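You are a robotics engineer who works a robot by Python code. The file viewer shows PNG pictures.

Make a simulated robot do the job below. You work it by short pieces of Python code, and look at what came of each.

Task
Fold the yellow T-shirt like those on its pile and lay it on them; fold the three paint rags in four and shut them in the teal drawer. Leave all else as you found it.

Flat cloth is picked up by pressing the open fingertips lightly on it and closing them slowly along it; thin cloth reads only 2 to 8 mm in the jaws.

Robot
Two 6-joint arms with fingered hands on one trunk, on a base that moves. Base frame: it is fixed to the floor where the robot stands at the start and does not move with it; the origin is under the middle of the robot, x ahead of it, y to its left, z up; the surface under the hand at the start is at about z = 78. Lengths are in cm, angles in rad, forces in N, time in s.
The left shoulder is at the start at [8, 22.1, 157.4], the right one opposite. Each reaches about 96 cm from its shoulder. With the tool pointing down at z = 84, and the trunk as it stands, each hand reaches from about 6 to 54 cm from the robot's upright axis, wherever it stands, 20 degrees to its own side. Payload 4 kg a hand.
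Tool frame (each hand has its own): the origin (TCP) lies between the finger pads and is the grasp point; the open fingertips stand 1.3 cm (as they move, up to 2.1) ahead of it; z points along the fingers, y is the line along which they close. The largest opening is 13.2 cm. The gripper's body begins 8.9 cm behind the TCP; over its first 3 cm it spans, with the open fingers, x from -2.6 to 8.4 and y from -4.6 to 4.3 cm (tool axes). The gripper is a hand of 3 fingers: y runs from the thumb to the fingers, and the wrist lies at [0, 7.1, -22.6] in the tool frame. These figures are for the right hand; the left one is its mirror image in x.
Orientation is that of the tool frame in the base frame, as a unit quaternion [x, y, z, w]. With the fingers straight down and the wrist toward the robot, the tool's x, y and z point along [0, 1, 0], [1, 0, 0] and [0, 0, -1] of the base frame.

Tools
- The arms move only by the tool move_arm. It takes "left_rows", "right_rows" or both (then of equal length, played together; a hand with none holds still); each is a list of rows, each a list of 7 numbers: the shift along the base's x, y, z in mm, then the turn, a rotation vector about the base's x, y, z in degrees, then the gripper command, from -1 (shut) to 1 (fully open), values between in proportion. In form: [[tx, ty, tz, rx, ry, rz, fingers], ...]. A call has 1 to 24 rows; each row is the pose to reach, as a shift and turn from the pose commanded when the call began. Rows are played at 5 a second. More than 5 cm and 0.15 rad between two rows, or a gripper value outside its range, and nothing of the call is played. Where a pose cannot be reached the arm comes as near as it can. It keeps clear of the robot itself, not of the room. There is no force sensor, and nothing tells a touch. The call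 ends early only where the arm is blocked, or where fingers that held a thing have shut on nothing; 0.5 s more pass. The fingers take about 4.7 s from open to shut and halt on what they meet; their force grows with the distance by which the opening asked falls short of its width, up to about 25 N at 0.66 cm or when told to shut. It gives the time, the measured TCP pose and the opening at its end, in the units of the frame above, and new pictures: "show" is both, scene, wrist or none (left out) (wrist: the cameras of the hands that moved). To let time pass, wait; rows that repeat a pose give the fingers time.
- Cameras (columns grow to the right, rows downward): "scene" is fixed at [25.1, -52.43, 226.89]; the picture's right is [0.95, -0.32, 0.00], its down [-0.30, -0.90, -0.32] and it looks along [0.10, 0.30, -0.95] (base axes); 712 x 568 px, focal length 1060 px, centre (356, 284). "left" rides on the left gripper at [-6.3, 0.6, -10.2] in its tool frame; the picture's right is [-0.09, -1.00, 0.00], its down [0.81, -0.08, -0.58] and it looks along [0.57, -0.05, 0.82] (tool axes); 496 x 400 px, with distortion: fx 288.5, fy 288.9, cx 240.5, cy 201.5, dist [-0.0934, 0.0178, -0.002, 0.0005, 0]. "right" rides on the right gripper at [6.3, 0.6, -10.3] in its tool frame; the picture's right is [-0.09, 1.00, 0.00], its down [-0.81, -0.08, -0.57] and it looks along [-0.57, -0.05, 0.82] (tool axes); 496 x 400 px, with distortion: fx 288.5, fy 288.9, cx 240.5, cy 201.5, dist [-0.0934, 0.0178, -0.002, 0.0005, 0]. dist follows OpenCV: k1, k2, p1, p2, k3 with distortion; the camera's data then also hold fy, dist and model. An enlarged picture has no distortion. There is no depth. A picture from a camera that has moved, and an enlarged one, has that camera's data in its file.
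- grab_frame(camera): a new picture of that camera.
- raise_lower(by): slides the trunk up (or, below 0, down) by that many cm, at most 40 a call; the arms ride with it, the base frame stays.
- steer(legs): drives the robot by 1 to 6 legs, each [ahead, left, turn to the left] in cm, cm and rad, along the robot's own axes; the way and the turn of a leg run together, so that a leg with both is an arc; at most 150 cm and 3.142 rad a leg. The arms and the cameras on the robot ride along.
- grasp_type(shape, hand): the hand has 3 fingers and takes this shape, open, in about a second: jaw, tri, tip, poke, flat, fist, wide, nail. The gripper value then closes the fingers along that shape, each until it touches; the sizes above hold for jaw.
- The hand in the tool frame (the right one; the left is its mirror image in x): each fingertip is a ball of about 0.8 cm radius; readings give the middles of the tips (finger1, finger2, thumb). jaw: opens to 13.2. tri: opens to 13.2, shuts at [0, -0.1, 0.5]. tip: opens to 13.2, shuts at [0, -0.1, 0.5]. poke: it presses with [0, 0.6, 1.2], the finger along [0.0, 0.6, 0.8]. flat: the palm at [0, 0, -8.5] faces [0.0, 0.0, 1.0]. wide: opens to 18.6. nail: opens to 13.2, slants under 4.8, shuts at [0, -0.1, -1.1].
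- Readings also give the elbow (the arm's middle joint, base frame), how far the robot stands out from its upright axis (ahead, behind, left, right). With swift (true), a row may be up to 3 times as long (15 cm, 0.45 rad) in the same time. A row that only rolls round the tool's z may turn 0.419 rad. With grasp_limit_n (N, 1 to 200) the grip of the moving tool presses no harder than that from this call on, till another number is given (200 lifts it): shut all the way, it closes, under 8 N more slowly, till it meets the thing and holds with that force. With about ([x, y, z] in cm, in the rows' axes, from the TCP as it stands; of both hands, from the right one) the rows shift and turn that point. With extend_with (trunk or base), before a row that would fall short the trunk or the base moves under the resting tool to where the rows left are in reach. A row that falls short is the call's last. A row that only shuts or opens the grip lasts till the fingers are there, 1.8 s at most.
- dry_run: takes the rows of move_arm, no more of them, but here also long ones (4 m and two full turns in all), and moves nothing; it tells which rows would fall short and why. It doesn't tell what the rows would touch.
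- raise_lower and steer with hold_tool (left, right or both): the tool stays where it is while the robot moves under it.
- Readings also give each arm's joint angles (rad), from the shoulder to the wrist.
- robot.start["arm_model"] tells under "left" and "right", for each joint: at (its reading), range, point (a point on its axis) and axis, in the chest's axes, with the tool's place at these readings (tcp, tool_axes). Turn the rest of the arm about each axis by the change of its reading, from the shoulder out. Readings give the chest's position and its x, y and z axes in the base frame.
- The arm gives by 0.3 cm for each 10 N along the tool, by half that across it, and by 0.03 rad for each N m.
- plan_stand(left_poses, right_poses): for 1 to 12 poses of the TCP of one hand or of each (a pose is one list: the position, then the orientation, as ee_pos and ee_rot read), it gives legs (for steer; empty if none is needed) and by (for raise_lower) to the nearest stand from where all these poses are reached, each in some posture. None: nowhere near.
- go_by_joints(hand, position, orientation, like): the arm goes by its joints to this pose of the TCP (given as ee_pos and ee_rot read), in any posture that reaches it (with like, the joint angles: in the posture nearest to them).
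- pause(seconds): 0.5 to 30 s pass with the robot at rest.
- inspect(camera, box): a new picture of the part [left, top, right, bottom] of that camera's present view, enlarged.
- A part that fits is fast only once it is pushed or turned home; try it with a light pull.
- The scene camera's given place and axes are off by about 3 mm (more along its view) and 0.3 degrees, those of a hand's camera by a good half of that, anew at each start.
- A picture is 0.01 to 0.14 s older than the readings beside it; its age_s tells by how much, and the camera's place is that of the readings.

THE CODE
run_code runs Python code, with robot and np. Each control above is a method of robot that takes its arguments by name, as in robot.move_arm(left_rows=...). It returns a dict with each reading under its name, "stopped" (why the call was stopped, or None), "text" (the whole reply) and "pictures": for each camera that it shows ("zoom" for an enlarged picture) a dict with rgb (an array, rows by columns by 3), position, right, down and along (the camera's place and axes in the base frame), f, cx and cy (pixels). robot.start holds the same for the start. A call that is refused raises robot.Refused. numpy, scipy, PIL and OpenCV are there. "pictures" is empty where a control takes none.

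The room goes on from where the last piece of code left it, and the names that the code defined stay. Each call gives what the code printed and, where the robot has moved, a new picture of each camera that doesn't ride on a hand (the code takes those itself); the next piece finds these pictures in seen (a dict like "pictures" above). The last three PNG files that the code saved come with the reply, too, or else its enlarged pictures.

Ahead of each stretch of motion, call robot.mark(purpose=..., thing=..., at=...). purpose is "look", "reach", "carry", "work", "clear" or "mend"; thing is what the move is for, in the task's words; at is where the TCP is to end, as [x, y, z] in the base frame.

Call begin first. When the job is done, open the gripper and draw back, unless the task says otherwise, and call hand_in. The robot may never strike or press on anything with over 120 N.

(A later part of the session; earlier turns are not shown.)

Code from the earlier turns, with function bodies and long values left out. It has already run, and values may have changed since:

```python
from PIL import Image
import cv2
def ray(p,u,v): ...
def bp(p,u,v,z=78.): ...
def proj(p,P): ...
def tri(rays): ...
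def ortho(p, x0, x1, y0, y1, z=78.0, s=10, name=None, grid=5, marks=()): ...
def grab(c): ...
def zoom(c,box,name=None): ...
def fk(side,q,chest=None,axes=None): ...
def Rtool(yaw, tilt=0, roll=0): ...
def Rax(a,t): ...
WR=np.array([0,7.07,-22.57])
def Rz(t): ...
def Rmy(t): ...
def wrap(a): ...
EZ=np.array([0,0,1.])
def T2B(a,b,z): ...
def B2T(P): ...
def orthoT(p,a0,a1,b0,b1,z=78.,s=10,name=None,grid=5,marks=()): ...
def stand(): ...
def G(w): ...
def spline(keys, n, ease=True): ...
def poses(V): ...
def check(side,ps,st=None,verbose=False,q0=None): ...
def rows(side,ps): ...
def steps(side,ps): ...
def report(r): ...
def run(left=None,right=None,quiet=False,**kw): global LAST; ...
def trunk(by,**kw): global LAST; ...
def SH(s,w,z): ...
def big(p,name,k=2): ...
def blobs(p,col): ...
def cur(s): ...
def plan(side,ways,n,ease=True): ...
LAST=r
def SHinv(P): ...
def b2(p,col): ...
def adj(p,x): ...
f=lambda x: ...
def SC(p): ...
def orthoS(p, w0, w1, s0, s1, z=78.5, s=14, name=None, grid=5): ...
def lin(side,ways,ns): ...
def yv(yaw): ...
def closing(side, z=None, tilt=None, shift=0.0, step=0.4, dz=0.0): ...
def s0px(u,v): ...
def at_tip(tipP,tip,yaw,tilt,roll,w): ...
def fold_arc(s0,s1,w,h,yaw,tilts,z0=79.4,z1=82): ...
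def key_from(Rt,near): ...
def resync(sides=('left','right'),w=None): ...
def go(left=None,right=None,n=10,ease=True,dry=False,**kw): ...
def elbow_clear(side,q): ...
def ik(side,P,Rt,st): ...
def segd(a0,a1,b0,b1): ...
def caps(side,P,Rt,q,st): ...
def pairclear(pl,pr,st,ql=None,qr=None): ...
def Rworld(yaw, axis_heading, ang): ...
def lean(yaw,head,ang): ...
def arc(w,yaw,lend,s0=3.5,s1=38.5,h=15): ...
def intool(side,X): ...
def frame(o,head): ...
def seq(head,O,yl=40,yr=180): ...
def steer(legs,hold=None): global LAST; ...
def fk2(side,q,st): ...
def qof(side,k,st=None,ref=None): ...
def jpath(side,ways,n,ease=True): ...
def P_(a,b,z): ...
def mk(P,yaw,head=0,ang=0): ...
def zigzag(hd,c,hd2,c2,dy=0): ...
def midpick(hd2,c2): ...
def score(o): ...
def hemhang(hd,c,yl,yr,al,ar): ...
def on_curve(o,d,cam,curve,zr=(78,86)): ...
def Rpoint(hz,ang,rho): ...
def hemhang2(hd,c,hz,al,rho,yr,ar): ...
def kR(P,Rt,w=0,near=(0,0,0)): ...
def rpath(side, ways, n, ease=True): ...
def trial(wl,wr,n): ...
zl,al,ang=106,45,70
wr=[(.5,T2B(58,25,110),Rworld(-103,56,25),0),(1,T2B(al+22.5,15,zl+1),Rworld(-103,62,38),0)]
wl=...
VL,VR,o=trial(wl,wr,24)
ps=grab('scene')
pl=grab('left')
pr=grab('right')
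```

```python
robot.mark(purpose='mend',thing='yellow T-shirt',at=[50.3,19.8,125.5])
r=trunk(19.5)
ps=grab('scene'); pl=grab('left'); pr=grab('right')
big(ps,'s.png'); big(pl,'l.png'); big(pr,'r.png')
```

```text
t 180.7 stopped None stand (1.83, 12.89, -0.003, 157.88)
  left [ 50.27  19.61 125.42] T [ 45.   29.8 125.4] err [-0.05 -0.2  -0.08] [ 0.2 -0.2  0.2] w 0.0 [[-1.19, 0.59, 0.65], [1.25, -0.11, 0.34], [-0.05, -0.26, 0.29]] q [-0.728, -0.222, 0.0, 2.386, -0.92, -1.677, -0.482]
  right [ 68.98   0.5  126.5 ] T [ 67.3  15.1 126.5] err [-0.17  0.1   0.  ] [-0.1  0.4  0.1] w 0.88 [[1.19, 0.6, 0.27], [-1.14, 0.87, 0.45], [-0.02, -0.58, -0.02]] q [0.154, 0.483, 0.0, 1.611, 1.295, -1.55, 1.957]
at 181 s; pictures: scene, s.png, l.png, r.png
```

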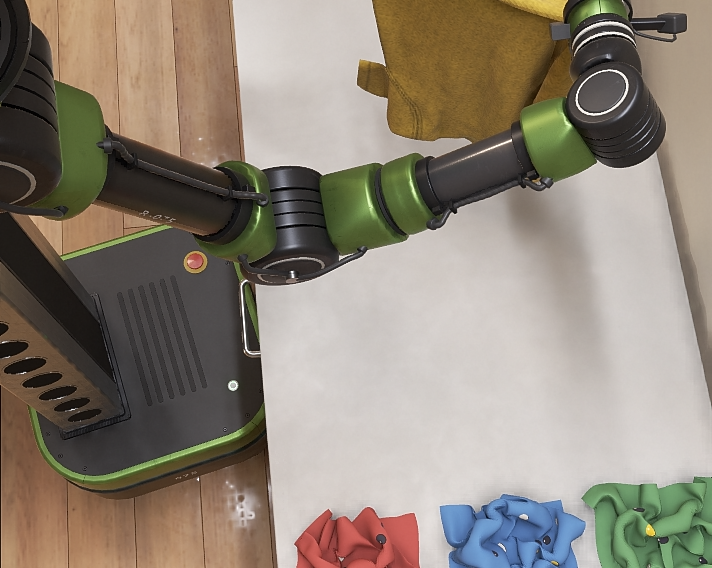

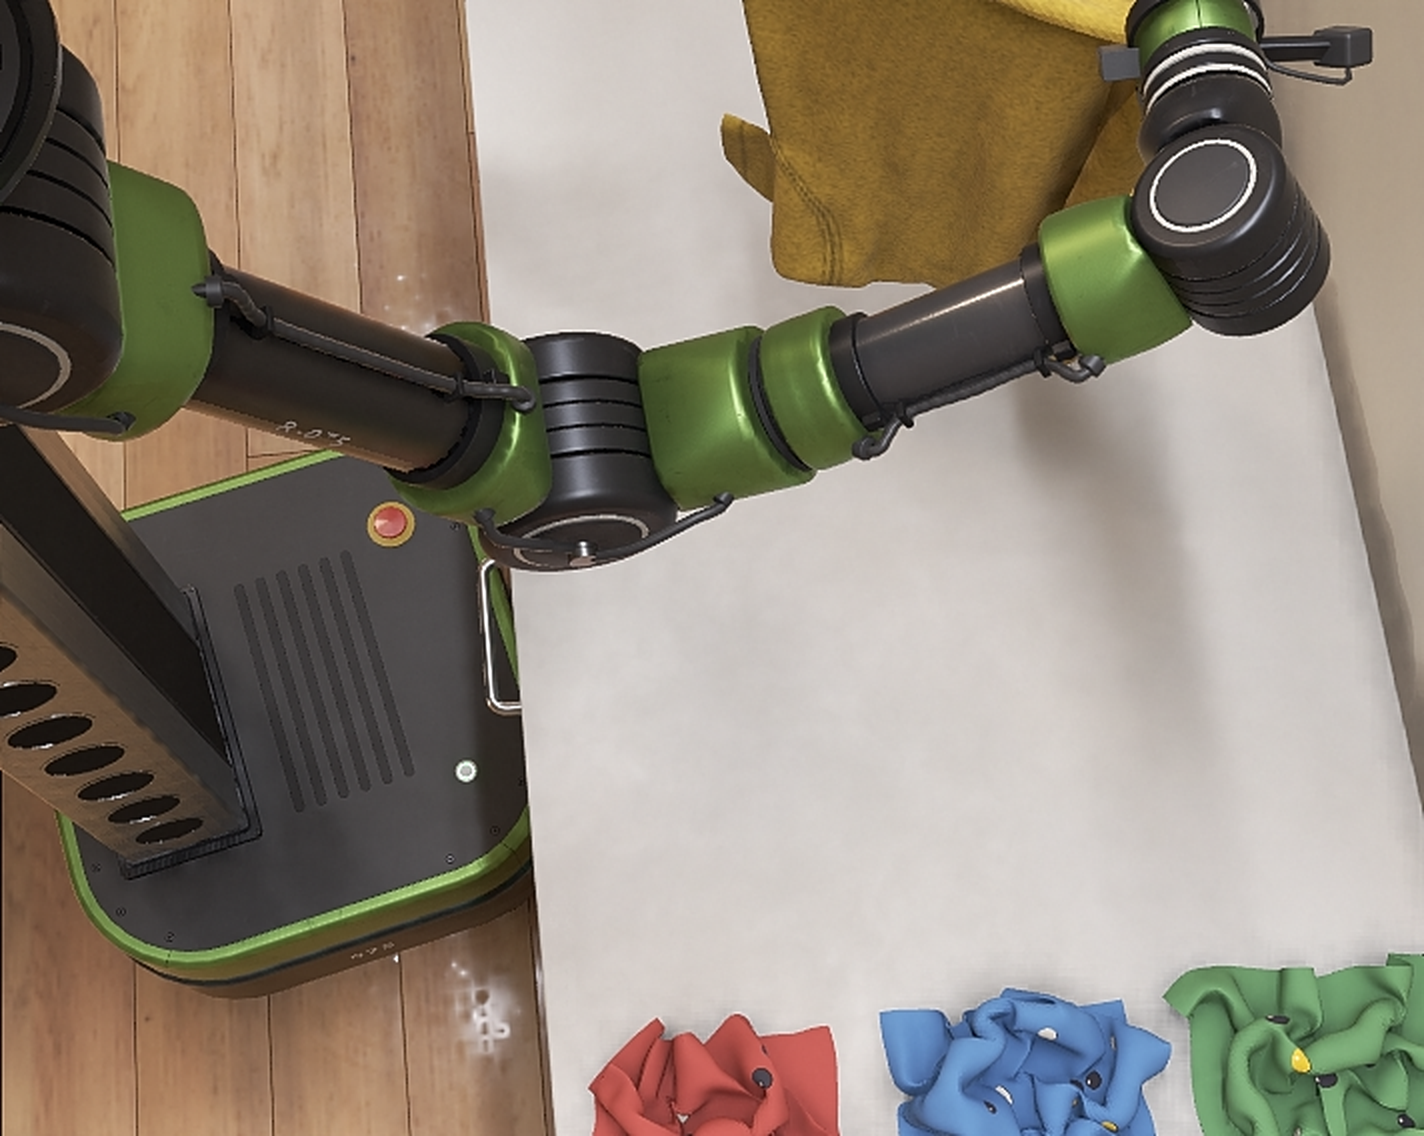

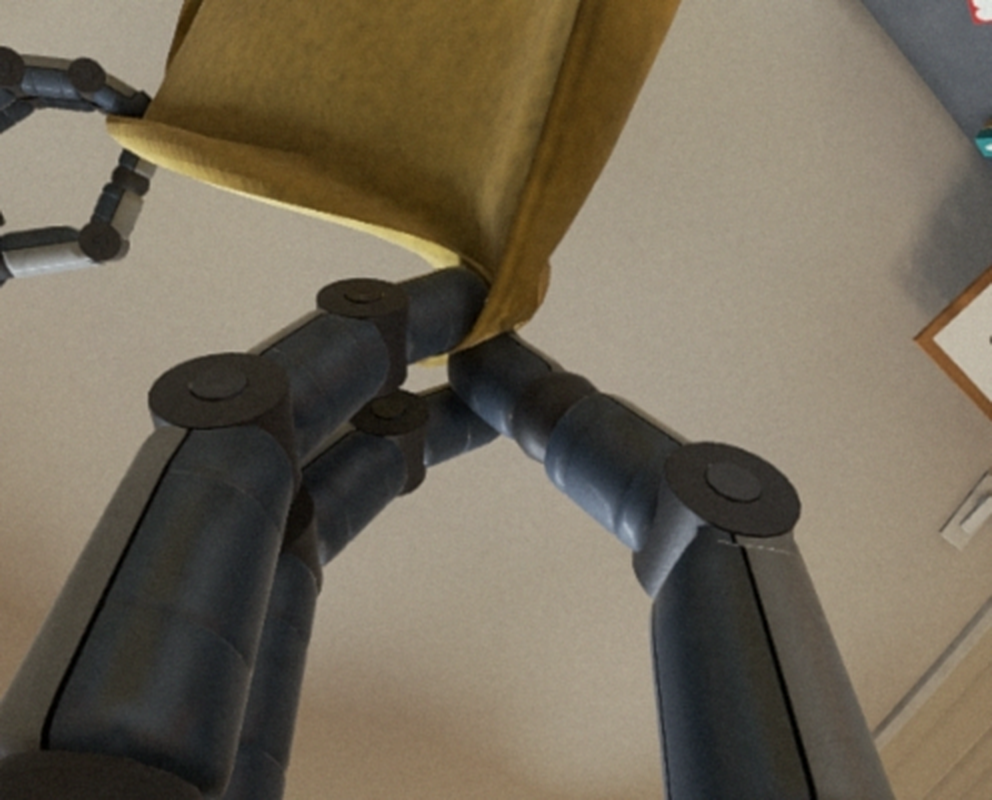

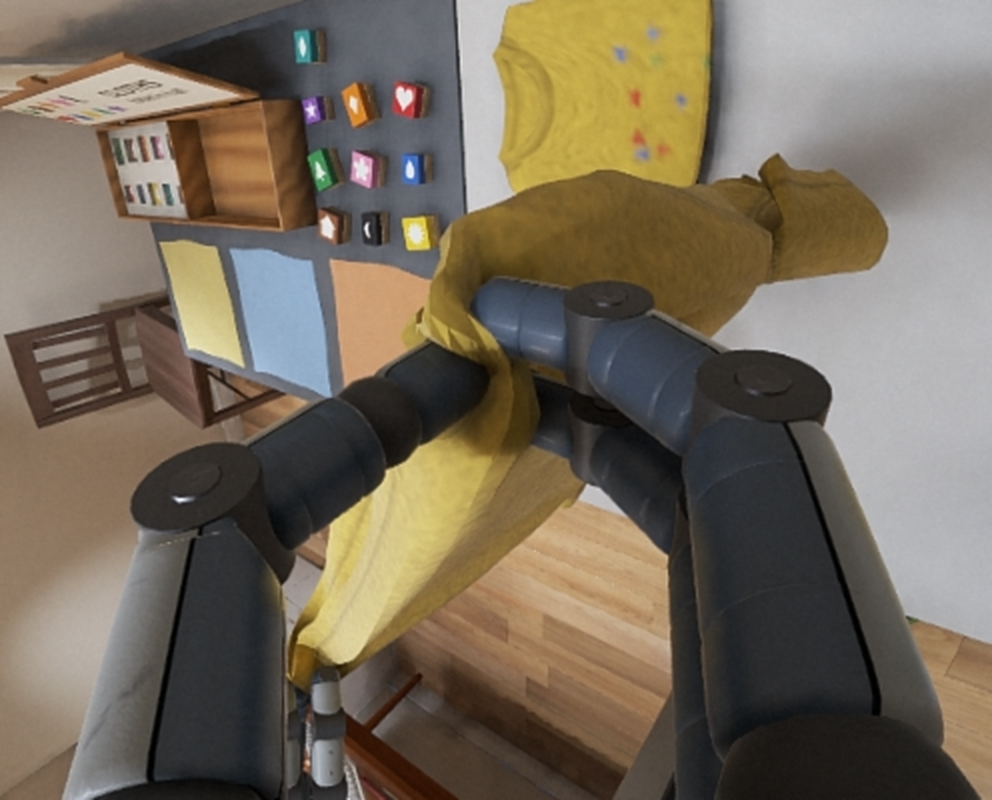

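```python
import os
print([f for f in os.listdir('.') if f.endswith('.png')])
def allpics():
    out={}
    def rec(n,o,d=0):
        if isinstance(o,dict):
            if 'rgb' in o and 'position' in o: out[n]=o;return
            if d<3:
                for k,v in o.items():rec(f'{n}[{k!r}]',v,d+1)
        elif isinstance(o,(list,tuple)) and d<2 and len(o)<30:
            for k,v in enumerate(o):rec(f'{n}[{k}]',v,d+1)
    for k,v in list(globals().items()):
        if not k.startswith('_'):rec(k,v)
    rec('start',robot.start)
    return out
AP=allpics()
for n,p in AP.items():
    res=[]
    for X in([-20,-55,0],[5,-55,0],[-35,-30,0]):
        d=np.array(X)-p['position'];z=d@np.array(p['along'])
        u=p['cx']+p['f']*(d@np.array(p['right']))/z;v=p['cy']+p['f']*(d@np.array(p['down']))/z
        res.append((int(u),int(v)) if z>0 and 0<u<p['rgb'].shape[1] and 0<v<p['rgb'].shape[0] else None)
    if any(res):print(n,np.round(p['position']),res)
print(len(AP))
```

```text
['r.png', 's.png', 'scene.png', 'z3.png', 'z1.png', 'o1.png', 'l0.png', 'l.png', 'z4.png', 'left.png', 'o2.png', 'z2.png', 'r0.png', 'o.png', 'right.png']
p [ 49. -24.  98.] [(54, 127), (123, 121), None]
R0 [ 49. -24.  98.] [(54, 127), (123, 121), None]
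zb [ 49. -24.  98.] [(13, 176), (175, 161), None]
L1 [ 67.  13. 116.] [(137, 223), (179, 208), (82, 196)]
L2 [67. 13. 97.] [(125, 249), (172, 233), (62, 221)]
L3 [ 44.  29. 103.] [(311, 197), (332, 152), (256, 219)]
R3 [ 57.  14. 100.] [None, None, (439, 184)]
R4 [ 61.  21. 123.] [None, None, (463, 226)]
L4 [53. 51. 95.] [(88, 160), (130, 134), (12, 156)]
L5 [53. 51. 95.] [(88, 161), (130, 134), (12, 156)]
R5b [ 61.  21. 123.] [None, None, (463, 226)]
L6 [ 52.  37. 107.] [None, (355, 354), None]
R6b [ 61.  21. 123.] [None, None, (463, 226)]
start['pictures']['right'] [ 49. -24.  98.] [(54, 127), (123, 121), None]
43
at 181 s; pictures: none, as the robot has not moved
```

```python
big(AP['R0'],'s.png');big(AP['L1'],'l.png')
o=ortho(AP['R0'],-90,40,-130,10,0,6,'o.png',10)
```

```text
at 181 s; pictures: s.png, l.png, o.png
```

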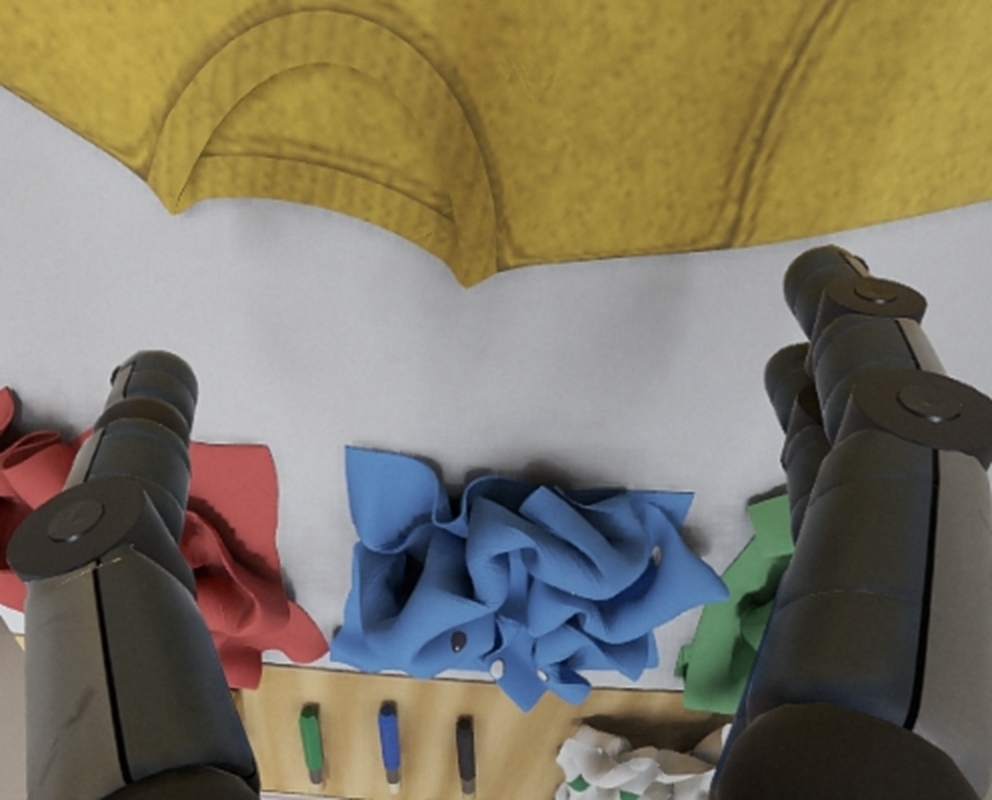

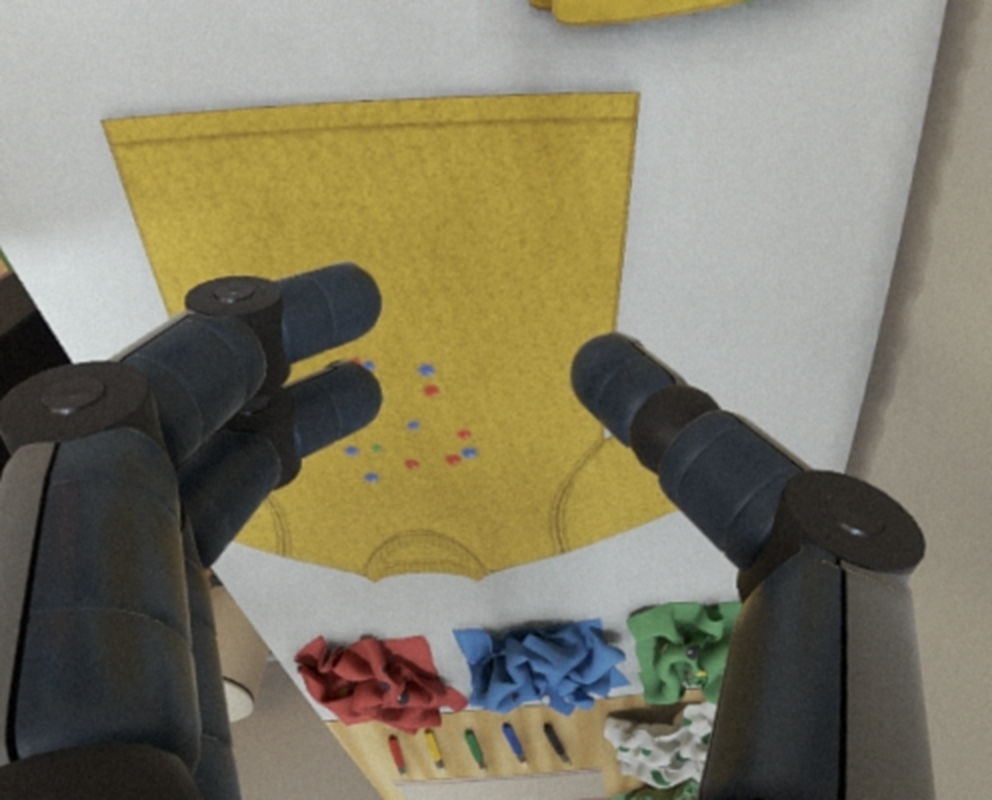

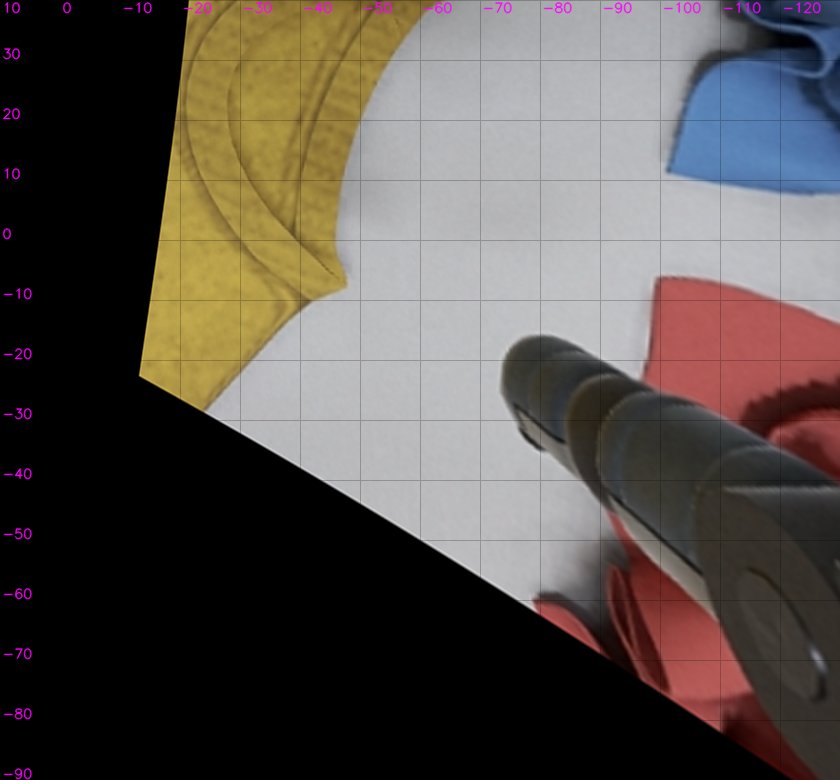

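```python
print(bp(AP['L1'],118,315,0),bp(AP['L1'],118,345,30))
def markp(p,pts):
    im=p['rgb'].copy()
    for X in pts:
        u,v=proj(p,np.array([X],float))[0]
        if np.isfinite(u) and abs(u)<2000 and abs(v)<2000:cv2.circle(im,(int(u),int(v)),3,(255,0,255),-1)
    return im
pts=[[-20,-55,0],[5,-55,0],[-35,-30,0],[-35,-55,0],[28,-37,0]]
Image.fromarray(np.vstack([np.hstack([markp(AP[n],pts) for n in r_]) for r_ in(('L3','L4','L6'),('R3','R4','L2'))])).save('o.png')
```

```text
[ -85.01160771 -120.63657083    0.        ] [ -66.59267545 -112.53889866   30.        ]
at 181 s; pictures: o.png
```

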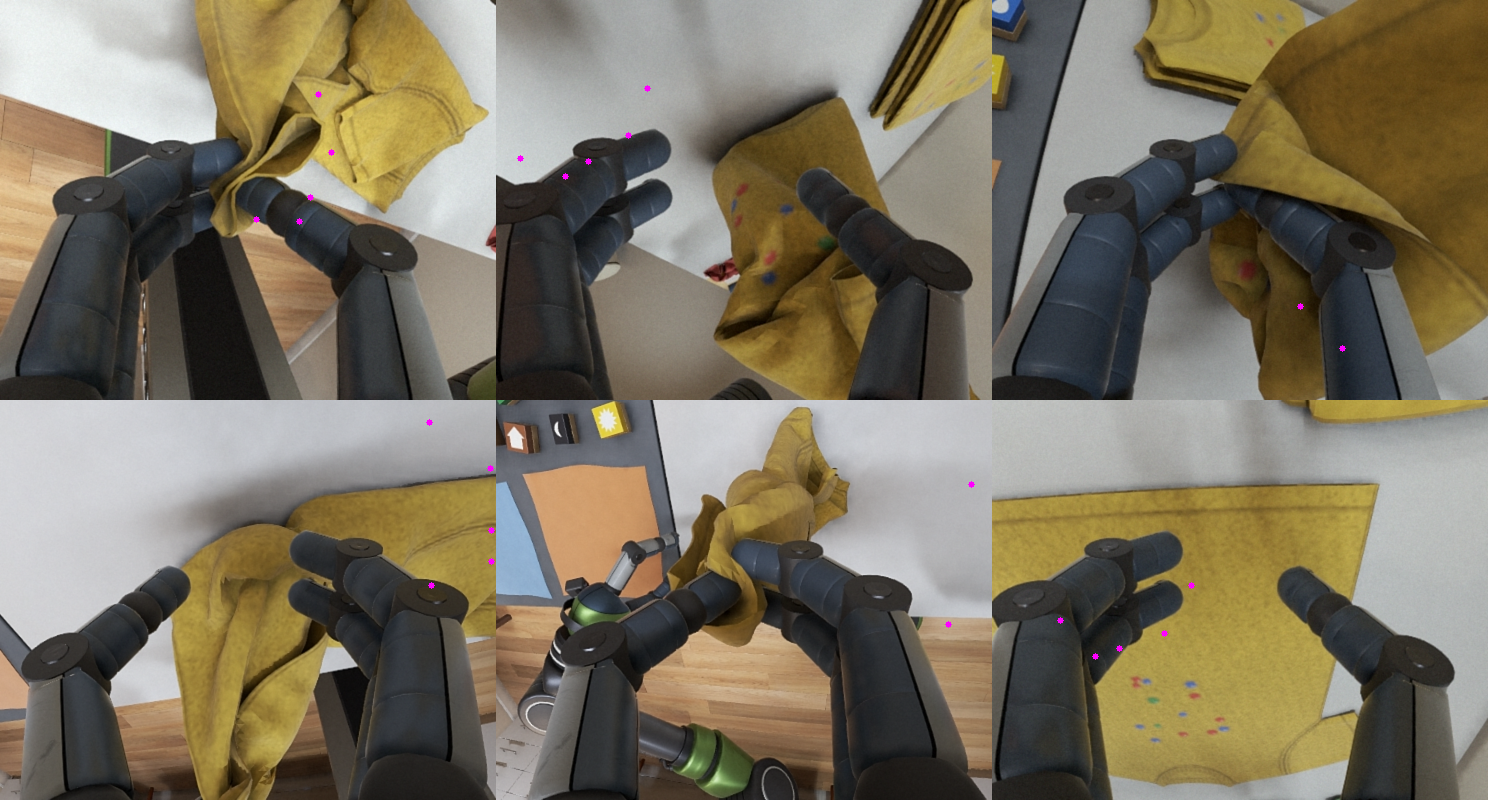

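```python
def hh3(hd,c,hz,al,rho,yr,ar,hw=14.2):
    u=yv(hd);v=yv(hd+90);C=T2B(*c,0);L=[];Rr=[]
    for (d,z),a1,a2 in zip(((41,125),(28,109),(14,94.5),(1,81.3)),al,ar):
        L.append((C+d*u+15.3*v+z*EZ,Rpoint(hd+hz,a1,rho),0));Rr.append(mk(C+(d+2)*u-13*v+z*EZ,hd+yr,hd,a2))
    return L,Rr
import itertools,time
res=[];t0=time.time()
for hd in(62,69):
 for sa,sb,sh in itertools.product((-4,0,4),(-22,-14,-6),(5,15,25)):
  B=T2B(sa,sb,0);st=(B[0],B[1],np.radians(sh),157.9)
  for cz in(157.9,150):
   st=(*st[:3],cz)
   for hz,al_ in((-56,(70,65,55,48)),(-75,(70,65,55,48)),(-56,(70,60,45,30))):
    L,Rr=hh3(hd,(46,-20),hz,al_,150,-155,(40,40,35,30))
    o=pairclear(L,Rr,st);res.append((round(score(o),2),hd,sa,sb,sh,cz,hz,al_,o))
res.sort(key=lambda x:-x[0])
for x in res[:25]:print(x)
print(time.time()-t0)
```

```text
(0.39, 62, -4, -22, 25, 150, -75, (70, 65, 55, 48), ((11.1, 3, 'wr', 'up'), 0.39, 0.5))
(0.37, 62, -4, -22, 25, 150, -56, (70, 65, 55, 48), ((7.4, 3, 'wr', 'up'), 0.37, 0.5))
(0.3, 62, 4, -22, 25, 157.9, -56, (70, 65, 55, 48), ((12.3, 2, 'wr', 'up'), 0.3, 0.49))
(0.3, 62, 4, -22, 25, 157.9, -75, (70, 65, 55, 48), ((17.6, 2, 'wr', 'up'), 0.3, 0.49))
(0.3, 62, 4, -22, 25, 157.9, -56, (70, 60, 45, 30), ((10.9, 2, 'wr', 'up'), 0.3, 0.49))
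(0.29, 62, -4, -14, 25, 150, -75, (70, 65, 55, 48), ((8.4, 2, 'wr', 'up'), 0.29, 0.35))
(0.28, 62, 0, -22, 25, 150, -56, (70, 65, 55, 48), ((6.2, 3, 'wr', 'up'), 0.28, 0.48))
(0.28, 62, 0, -22, 25, 150, -75, (70, 65, 55, 48), ((9.9, 3, 'wr', 'up'), 0.28, 0.48))
(0.27, 62, -4, -22, 15, 150, -56, (70, 65, 55, 48), ((9.7, 3, 'wr', 'up'), 0.27, 0.54))
(0.27, 62, -4, -22, 15, 150, -75, (70, 65, 55, 48), ((13.5, 3, 'wr', 'up'), 0.27, 0.54))
(0.24, 62, -4, -22, 25, 150, -56, (70, 60, 45, 30), ((5.1, 3, 'wr', 'up'), 0.24, 0.5))
(0.24, 62, -4, -14, 25, 150, -56, (70, 65, 55, 48), ((2.9, 2, 'wr', 'up'), 0.24, 0.35))
(0.24, 62, -4, -6, 25, 150, -75, (70, 65, 55, 48), ((4.0, 2, 'wr', 'up'), 0.26, 0.24))
(0.24, 62, 0, -22, 25, 157.9, -56, (70, 65, 55, 48), ((12.1, 2, 'wr', 'up'), 0.39, 0.24))
(0.24, 62, 0, -22, 25, 157.9, -75, (70, 65, 55, 48), ((17.3, 2, 'wr', 'up'), 0.4, 0.24))
(0.24, 62, 0, -22, 25, 157.9, -56, (70, 60, 45, 30), ((10.6, 2, 'wr', 'up'), 0.39, 0.24))
(0.23, 62, 4, -14, 25, 157.9, -56, (70, 60, 45, 30), ((4.9, 2, 'wr', 'up'), 0.23, 0.41))
(0.22, 69, -4, -22, 25, 150, -56, (70, 65, 55, 48), ((5.8, 2, 'wr', 'up'), 0.22, 0.44))
(0.22, 69, -4, -22, 25, 150, -75, (70, 65, 55, 48), ((10.3, 3, 'wr', 'up'), 0.22, 0.44))
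(0.21, 62, 0, -22, 25, 150, -56, (70, 60, 45, 30), ((4.0, 3, 'wr', 'up'), 0.21, 0.48))
(0.21, 62, 4, -22, 15, 157.9, -75, (70, 65, 55, 48), ((19.7, 2, 'wr', 'up'), 0.21, 0.36))
(0.21, 62, 4, -14, 25, 157.9, -75, (70, 65, 55, 48), ((11.1, 2, 'wr', 'up'), 0.21, 0.41))
(0.2, 62, -4, -22, 15, 150, -56, (70, 60, 45, 30), ((7.6, 3, 'wr', 'up'), 0.2, 0.54))
(0.19, 62, 0, -14, 25, 150, -56, (70, 65, 55, 48), ((2.6, 2, 'wr', 'up'), 0.19, 0.31))
(0.19, 62, 4, -22, 15, 157.9, -56, (70, 65, 55, 48), ((14.4, 2, 'wr', 'up'), 0.19, 0.36))
2.2485952377319336
at 181 s; pictures: none, as the robot has not moved
```

```python
def leg_to(a,b,head):
    s=stand();B=T2B(a,b,0);D=Rz(-s[2])@(B-[s[0],s[1],0]);ph=np.radians(head)-s[2]
    if abs(ph)<1e-4:return [float(D[0]),float(D[1]),0.]
    M=np.array([[np.sin(ph),-(1-np.cos(ph))],[1-np.cos(ph),np.sin(ph)]])/ph
    v=np.linalg.solve(M,D[:2]);return [float(v[0]),float(v[1]),float(ph)]
lg=leg_to(1.5,-20,24);print(lg,T2B(1.5,-20,0))
robot.mark(purpose='mend',thing='yellow T-shirt',at=[39.,6.,125.5])
r=steer([lg])
print(B2T(np.array([*stand()[:2],0])))
ps=grab('scene'); pl=grab('left'); pr=grab('right')
big(ps,'s.png'); big(pl,'l.png'); big(pr,'r.png')
```

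```text
[-11.337523141307413, -31.333899530180265, 0.4218790204786391] [ -2.76037209 -19.86530508   0.        ]
t 183.5 stopped None stand (-2.55, -19.61, 0.422, 157.85)
  left [ 38.65   6.73 125.44] T [ 36.4  14.7 125.4] err [-0.12  0.04 -0.06] [ 0.1 -0.1  0.4] w 0.0 [[-1.29, 0.62, 0.74], [1.17, -0.04, 0.47], [-0.05, -0.26, 0.29]] q [-0.726, -0.222, 0.0, 2.389, -0.918, -1.679, -0.485]
  right [ 63.59  -2.85 126.51] T [ 62.8  10.7 126.5] err [-0.34  0.39  0.01] [-0.3  0.3  0.1] w 0.88 [[1.19, 0.6, 0.27], [-1.25, 0.86, 0.4], [-0.02, -0.58, -0.02]] q [0.152, 0.483, 0.0, 1.613, 1.297, -1.548, 1.955]
[  1.65166873 -19.70600392   0.        ]
at 184 s; pictures: scene, s.png, l.png, r.png
```

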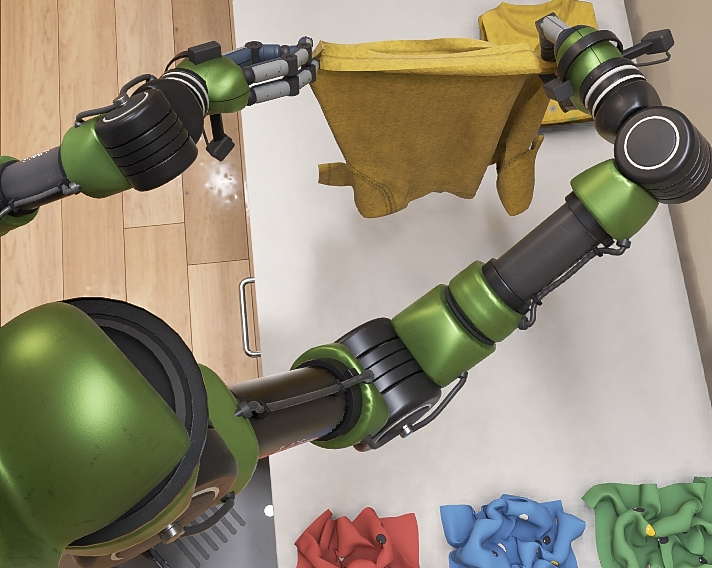

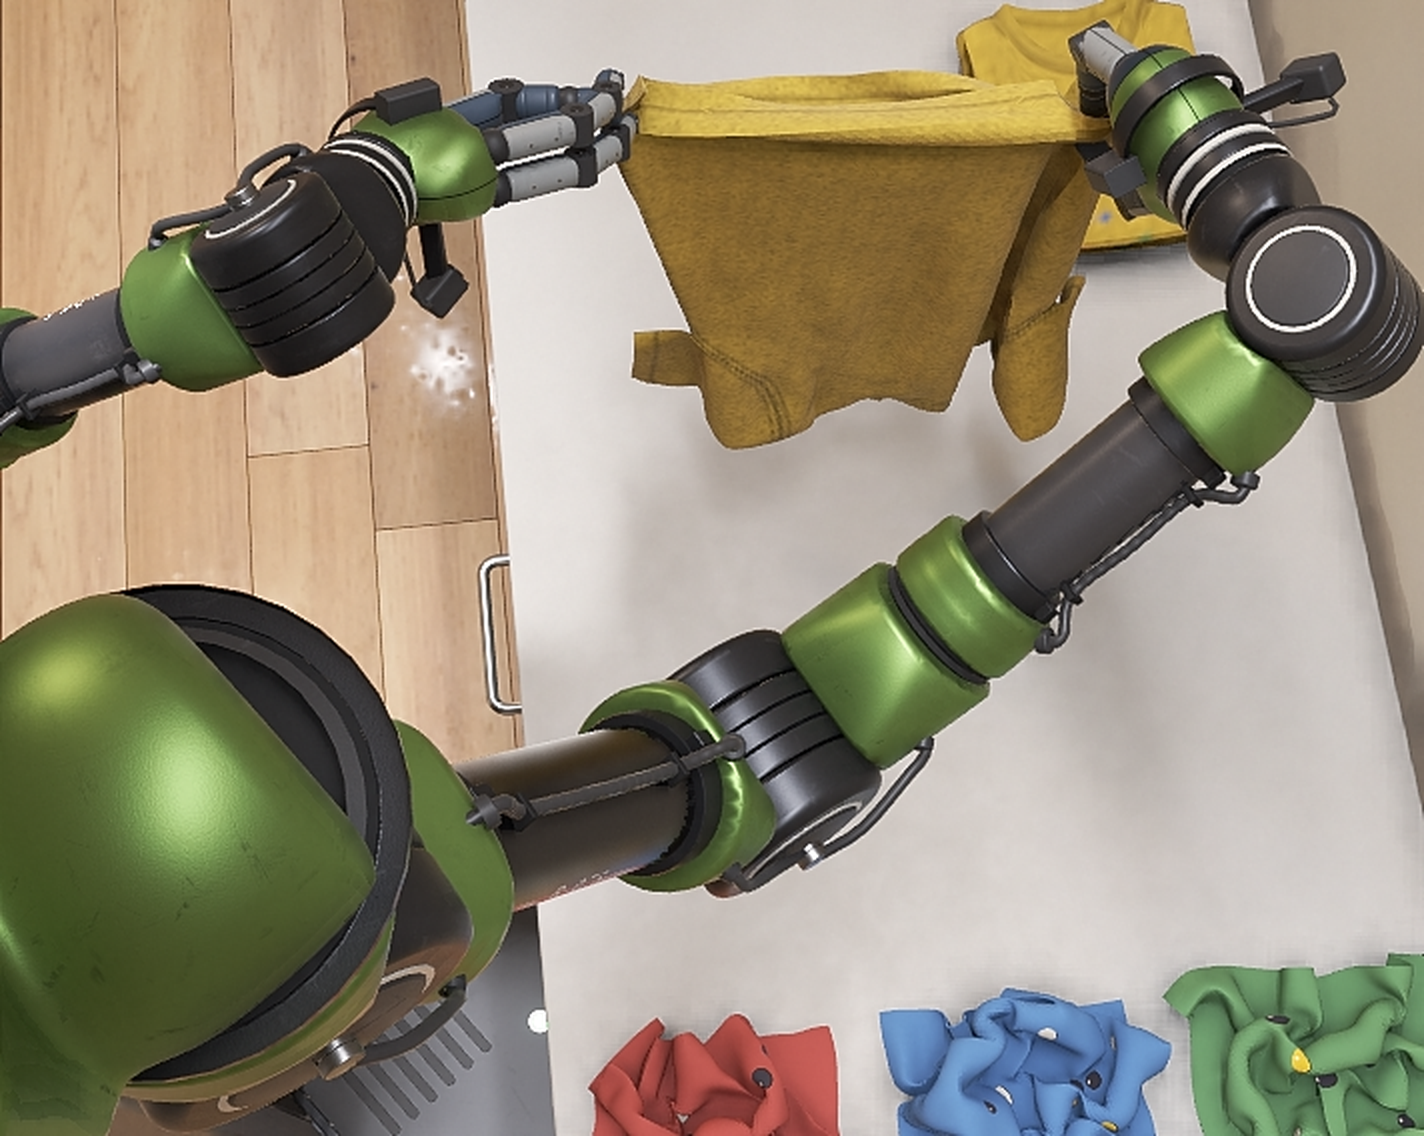

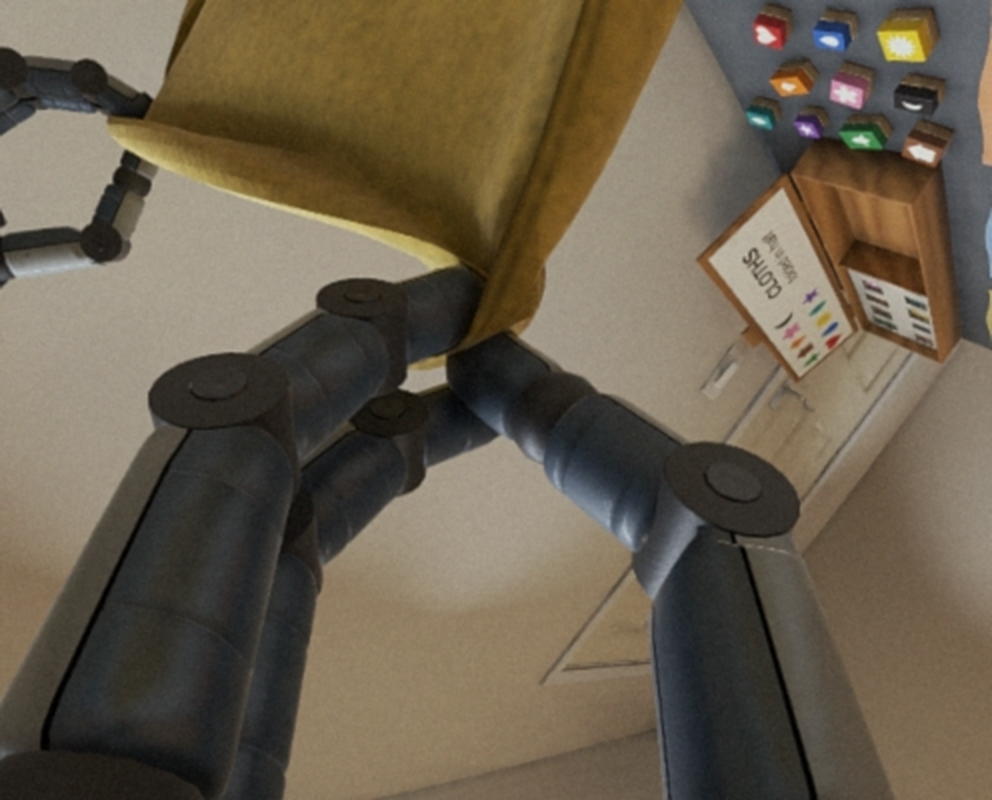

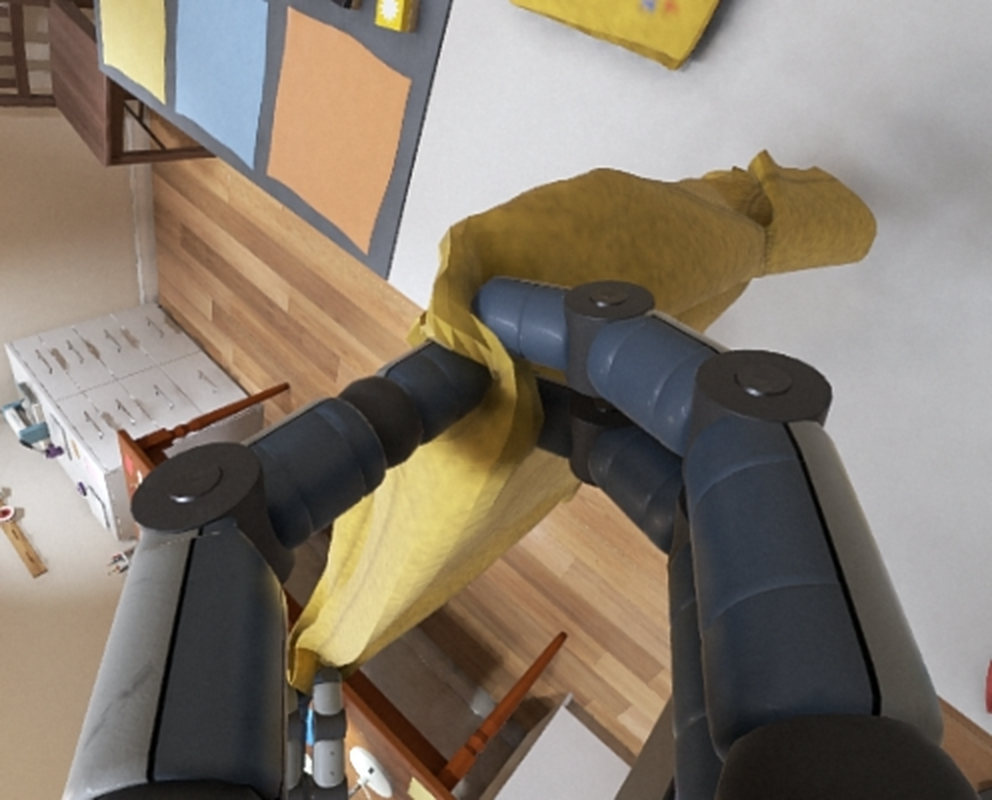

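```python
S_=SC(ps)
PL=np.array(LAST['left_ee_pos']);PR=np.array(LAST['right_ee_pos'])
nrm=np.cross(PR-PL,EZ);nrm/=np.linalg.norm(nrm)
def onplane(p,u,v,P0,n):
    o,d=ray(p,u,v);t=((P0-o)@n)/(d@n);return o+t*d
for px in((473,205),(433,200),(368,224),(513,220),(318,168)):
    print(px,B2T(onplane(S_,*px,PL,nrm)).round(1))
for px in((441,505),(480,502),(505,494),(562,501),(585,521),(583,498),(416,513),(370,507),(330,508)):
    print(px,B2T(bp(S_,*px,79.5)).round(1))
zoom('scene',(290,10,600,230),'z1.png');
```

```text
(473, 205) [58.9 11.3 84.9]
(433, 200) [53.1 12.2 86.1]
(368, 224) [43.9 13.6 75.8]
(513, 220) [65.3 10.3 79.7]
(318, 168) [37.  14.6 95.6]
(441, 505) [ 48.9 -30.1  79.5]
(480, 502) [ 54.3 -30.3  79.5]
(505, 494) [ 57.9 -29.6  79.5]
(562, 501) [ 65.5 -31.4  79.5]
(585, 521) [ 68.1 -34.4  79.5]
(583, 498) [ 68.4 -31.3  79.5]
(416, 513) [ 45.4 -30.8  79.5]
(370, 507) [ 39.2 -29.3  79.5]
(330, 508) [ 33.8 -28.8  79.5]
at 188 s; pictures: z1.png
```

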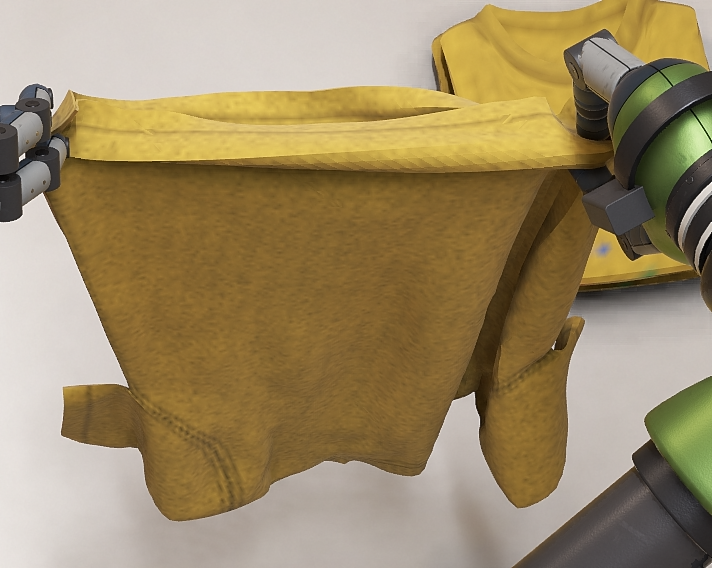

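```python
hd=67.;u=yv(hd);v=yv(hd+90)
ER=T2B(59,-20,0);EL=ER+27.4*v-1.8*u
print(B2T(EL))
def lw(d,z,hz,ang,rho=150):return (EL+d*u+z*EZ,Rpoint(hz,ang,rho),0)
def rw(d,z,yaw,head,ang):return (ER+d*u+z*EZ,Rworld(yaw,head,ang),0)
wl=[(.25,*lw(43.5,124.5,10,70)),(.36,*lw(40,119.5,10,69)),(.6,*lw(24.5,104.5,8,62)),(.85,*lw(8,88,4,52)),(1,*lw(0,81,0,48))]
wr=[(.25,*rw(41.5,123.5,-82,80,38)),(.36,*rw(38,118.3,-83,78,38)),(.6,*rw(23,103.3,-88,72,36)),(.85,*rw(7.3,87.3,-94,67,30)),(1,*rw(0,80.8,-97,67,26))]
VL,VR,o=trial(wl,wr,34);print(o)
for a_,b_ in zip(VL,VR):print(B2T(a_[:3]).round(1),B2T(b_[:3]).round(1),np.linalg.norm(a_[:3]-b_[:3]).round(1))
_=go(VL,VR,dry=True)
```

```text
[ 31.74804296 -16.63386903   0.        ]
((0.18, 0.12), (0.38, 0.07), (np.float64(3.06), 0.023), (np.float64(2.99), 0.018), np.float64(27.5), np.float64(27.5), ((10.5, 26, 'wr', 'up'), 0.18, 0.38))
[ 36.7  15.5 125.5] [ 63.4  11.1 126.5] 27.1
[ 37.3  17.6 125.5] [ 64.   13.  126.4] 27.1
[ 38.   20.  125.4] [ 64.7  15.2 126.3] 27.2
[ 38.6  21.9 125.4] [ 65.4  17.  126. ] 27.2
[ 39.   23.5 125.3] [ 65.9  18.4 125.6] 27.3
[ 39.4  24.7 125.1] [ 66.3  19.5 125.2] 27.3
[ 39.7  25.5 124.9] [ 66.5  20.2 124.7] 27.4
[ 39.8  25.9 124.7] [ 66.7  20.6 124.1] 27.4
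[ 39.9  26.1 124.5] [ 66.8  20.8 123.5] 27.4
[ 39.8  25.7 123.7] [ 66.7  20.3 122.5] 27.4
[ 39.6  24.6 122.2] [ 66.5  19.3 120.9] 27.4
[ 39.4  23.3 120.4] [ 66.2  18.  119.2] 27.4
[ 39.1  22.  118.7] [ 66.   16.7 117.5] 27.4
[ 38.8  20.4 116.9] [ 65.7  15.1 115.7] 27.4
[ 38.5  18.6 115.1] [ 65.4  13.3 113.8] 27.4
[ 38.1  16.5 113.1] [ 65.   11.4 111.8] 27.4
[ 37.7  14.4 111.1] [ 64.6   9.3 109.8] 27.4
[ 37.2  12.1 109. ] [ 64.2   7.1 107.8] 27.4
[ 36.8   9.9 106.9] [ 63.8   5.  105.7] 27.4
[ 36.4   7.8 104.9] [ 63.4   3.  103.7] 27.4
[ 36.    5.8 102.9] [ 63.    1.  101.7] 27.4
[ 35.6   3.7 100.7] [62.6 -1.  99.6] 27.4
[35.2  1.6 98.6] [62.2 -3.  97.5] 27.4
[34.8 -0.5 96.4] [61.9 -5.  95.3] 27.4
[34.4 -2.5 94.2] [61.5 -7.  93.2] 27.4
[34.  -4.6 92.1] [61.1 -8.9 91.2] 27.4
[33.7 -6.5 90.2] [ 60.8 -10.7  89.3] 27.4
[33.3 -8.4 88.3] [ 60.4 -12.5  87.6] 27.4
[ 33.  -10.2  86.7] [ 60.1 -14.1  86.1] 27.4
[ 32.7 -11.9  85.1] [ 59.8 -15.7  84.6] 27.4
[ 32.3 -13.5  83.7] [ 59.5 -17.2  83.2] 27.4
[ 32.  -15.1  82.3] [ 59.3 -18.6  82. ] 27.5
[ 31.8 -16.3  81.3] [ 59.1 -19.7  81.1] 27.5
[ 31.7 -16.6  81. ] [ 59.  -20.   80.8] 27.5
left margin,jump (0.18, 0.12) step [3.06, 0.023]
right margin,jump (0.38, 0.07) step [2.99, 0.018]
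ok
at 190 s; pictures: scene
```

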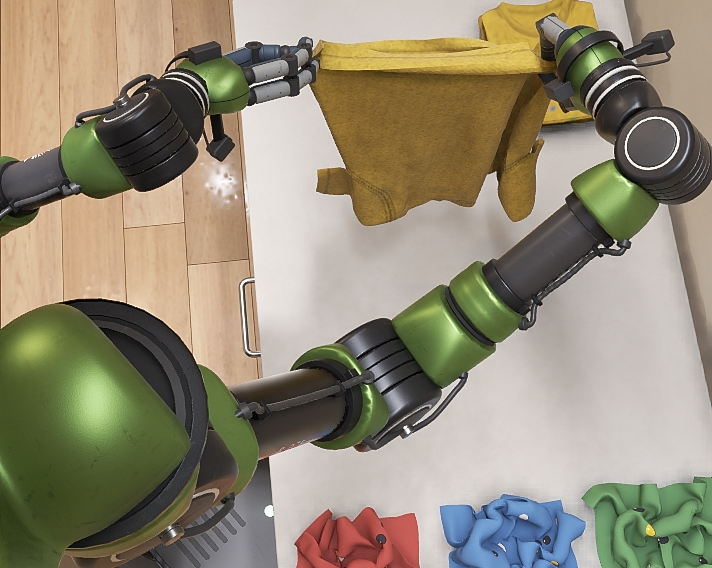

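```python
Pe,Re,_=poses(VL)[-1];print('cam',B2T(Pe+Re@[-6.8,.6,-11]).round(1),'wrist',B2T(Pe+Re@WR).round(1))
robot.mark(purpose='mend',thing='yellow T-shirt',at=[float(x) for x in VR[-1][:3]])
r=go(VL[:19],VR[:19])
ps=grab('scene'); pl=grab('left'); pr=grab('right')
big(ps,'s.png'); big(pl,'l.png'); big(pr,'r.png')
```

```text
cam [ 20.9 -23.   84.2] wrist [ 19.  -25.7  98.7]
left margin,jump (0.18, 0.09) step [3.06, 0.017]
right margin,jump (0.47, 0.07) step [2.99, 0.013]
t 194.2 stopped None stand (-2.55, -19.64, 0.422, 157.86)
  left [ 37.99   1.7  106.92] T [ 36.8   9.7 106.9] err [-0.1  -0.24 -0.02] [ 0.4 -0.   0.2] w 0.0 [[-1.29, 0.62, 0.74], [1.17, -0.04, 0.47], [-0.05, -0.26, 0.29]] q [-0.84, -0.293, 0.0, 1.958, -0.874, -1.475, -0.136]
  right [ 63.02  -8.51 105.79] T [ 63.4   5.  105.8] err [-0.37  0.07  0.08] [-0.1  0.2  0. ] w 0.88 [[1.19, 0.6, 0.27], [-1.25, 0.86, 0.4], [-0.02, -0.58, -0.02]] q [0.222, 0.243, 0.0, 1.375, 1.288, -1.323, 1.48]
at 194 s; pictures: scene, s.png, l.png, r.png
```

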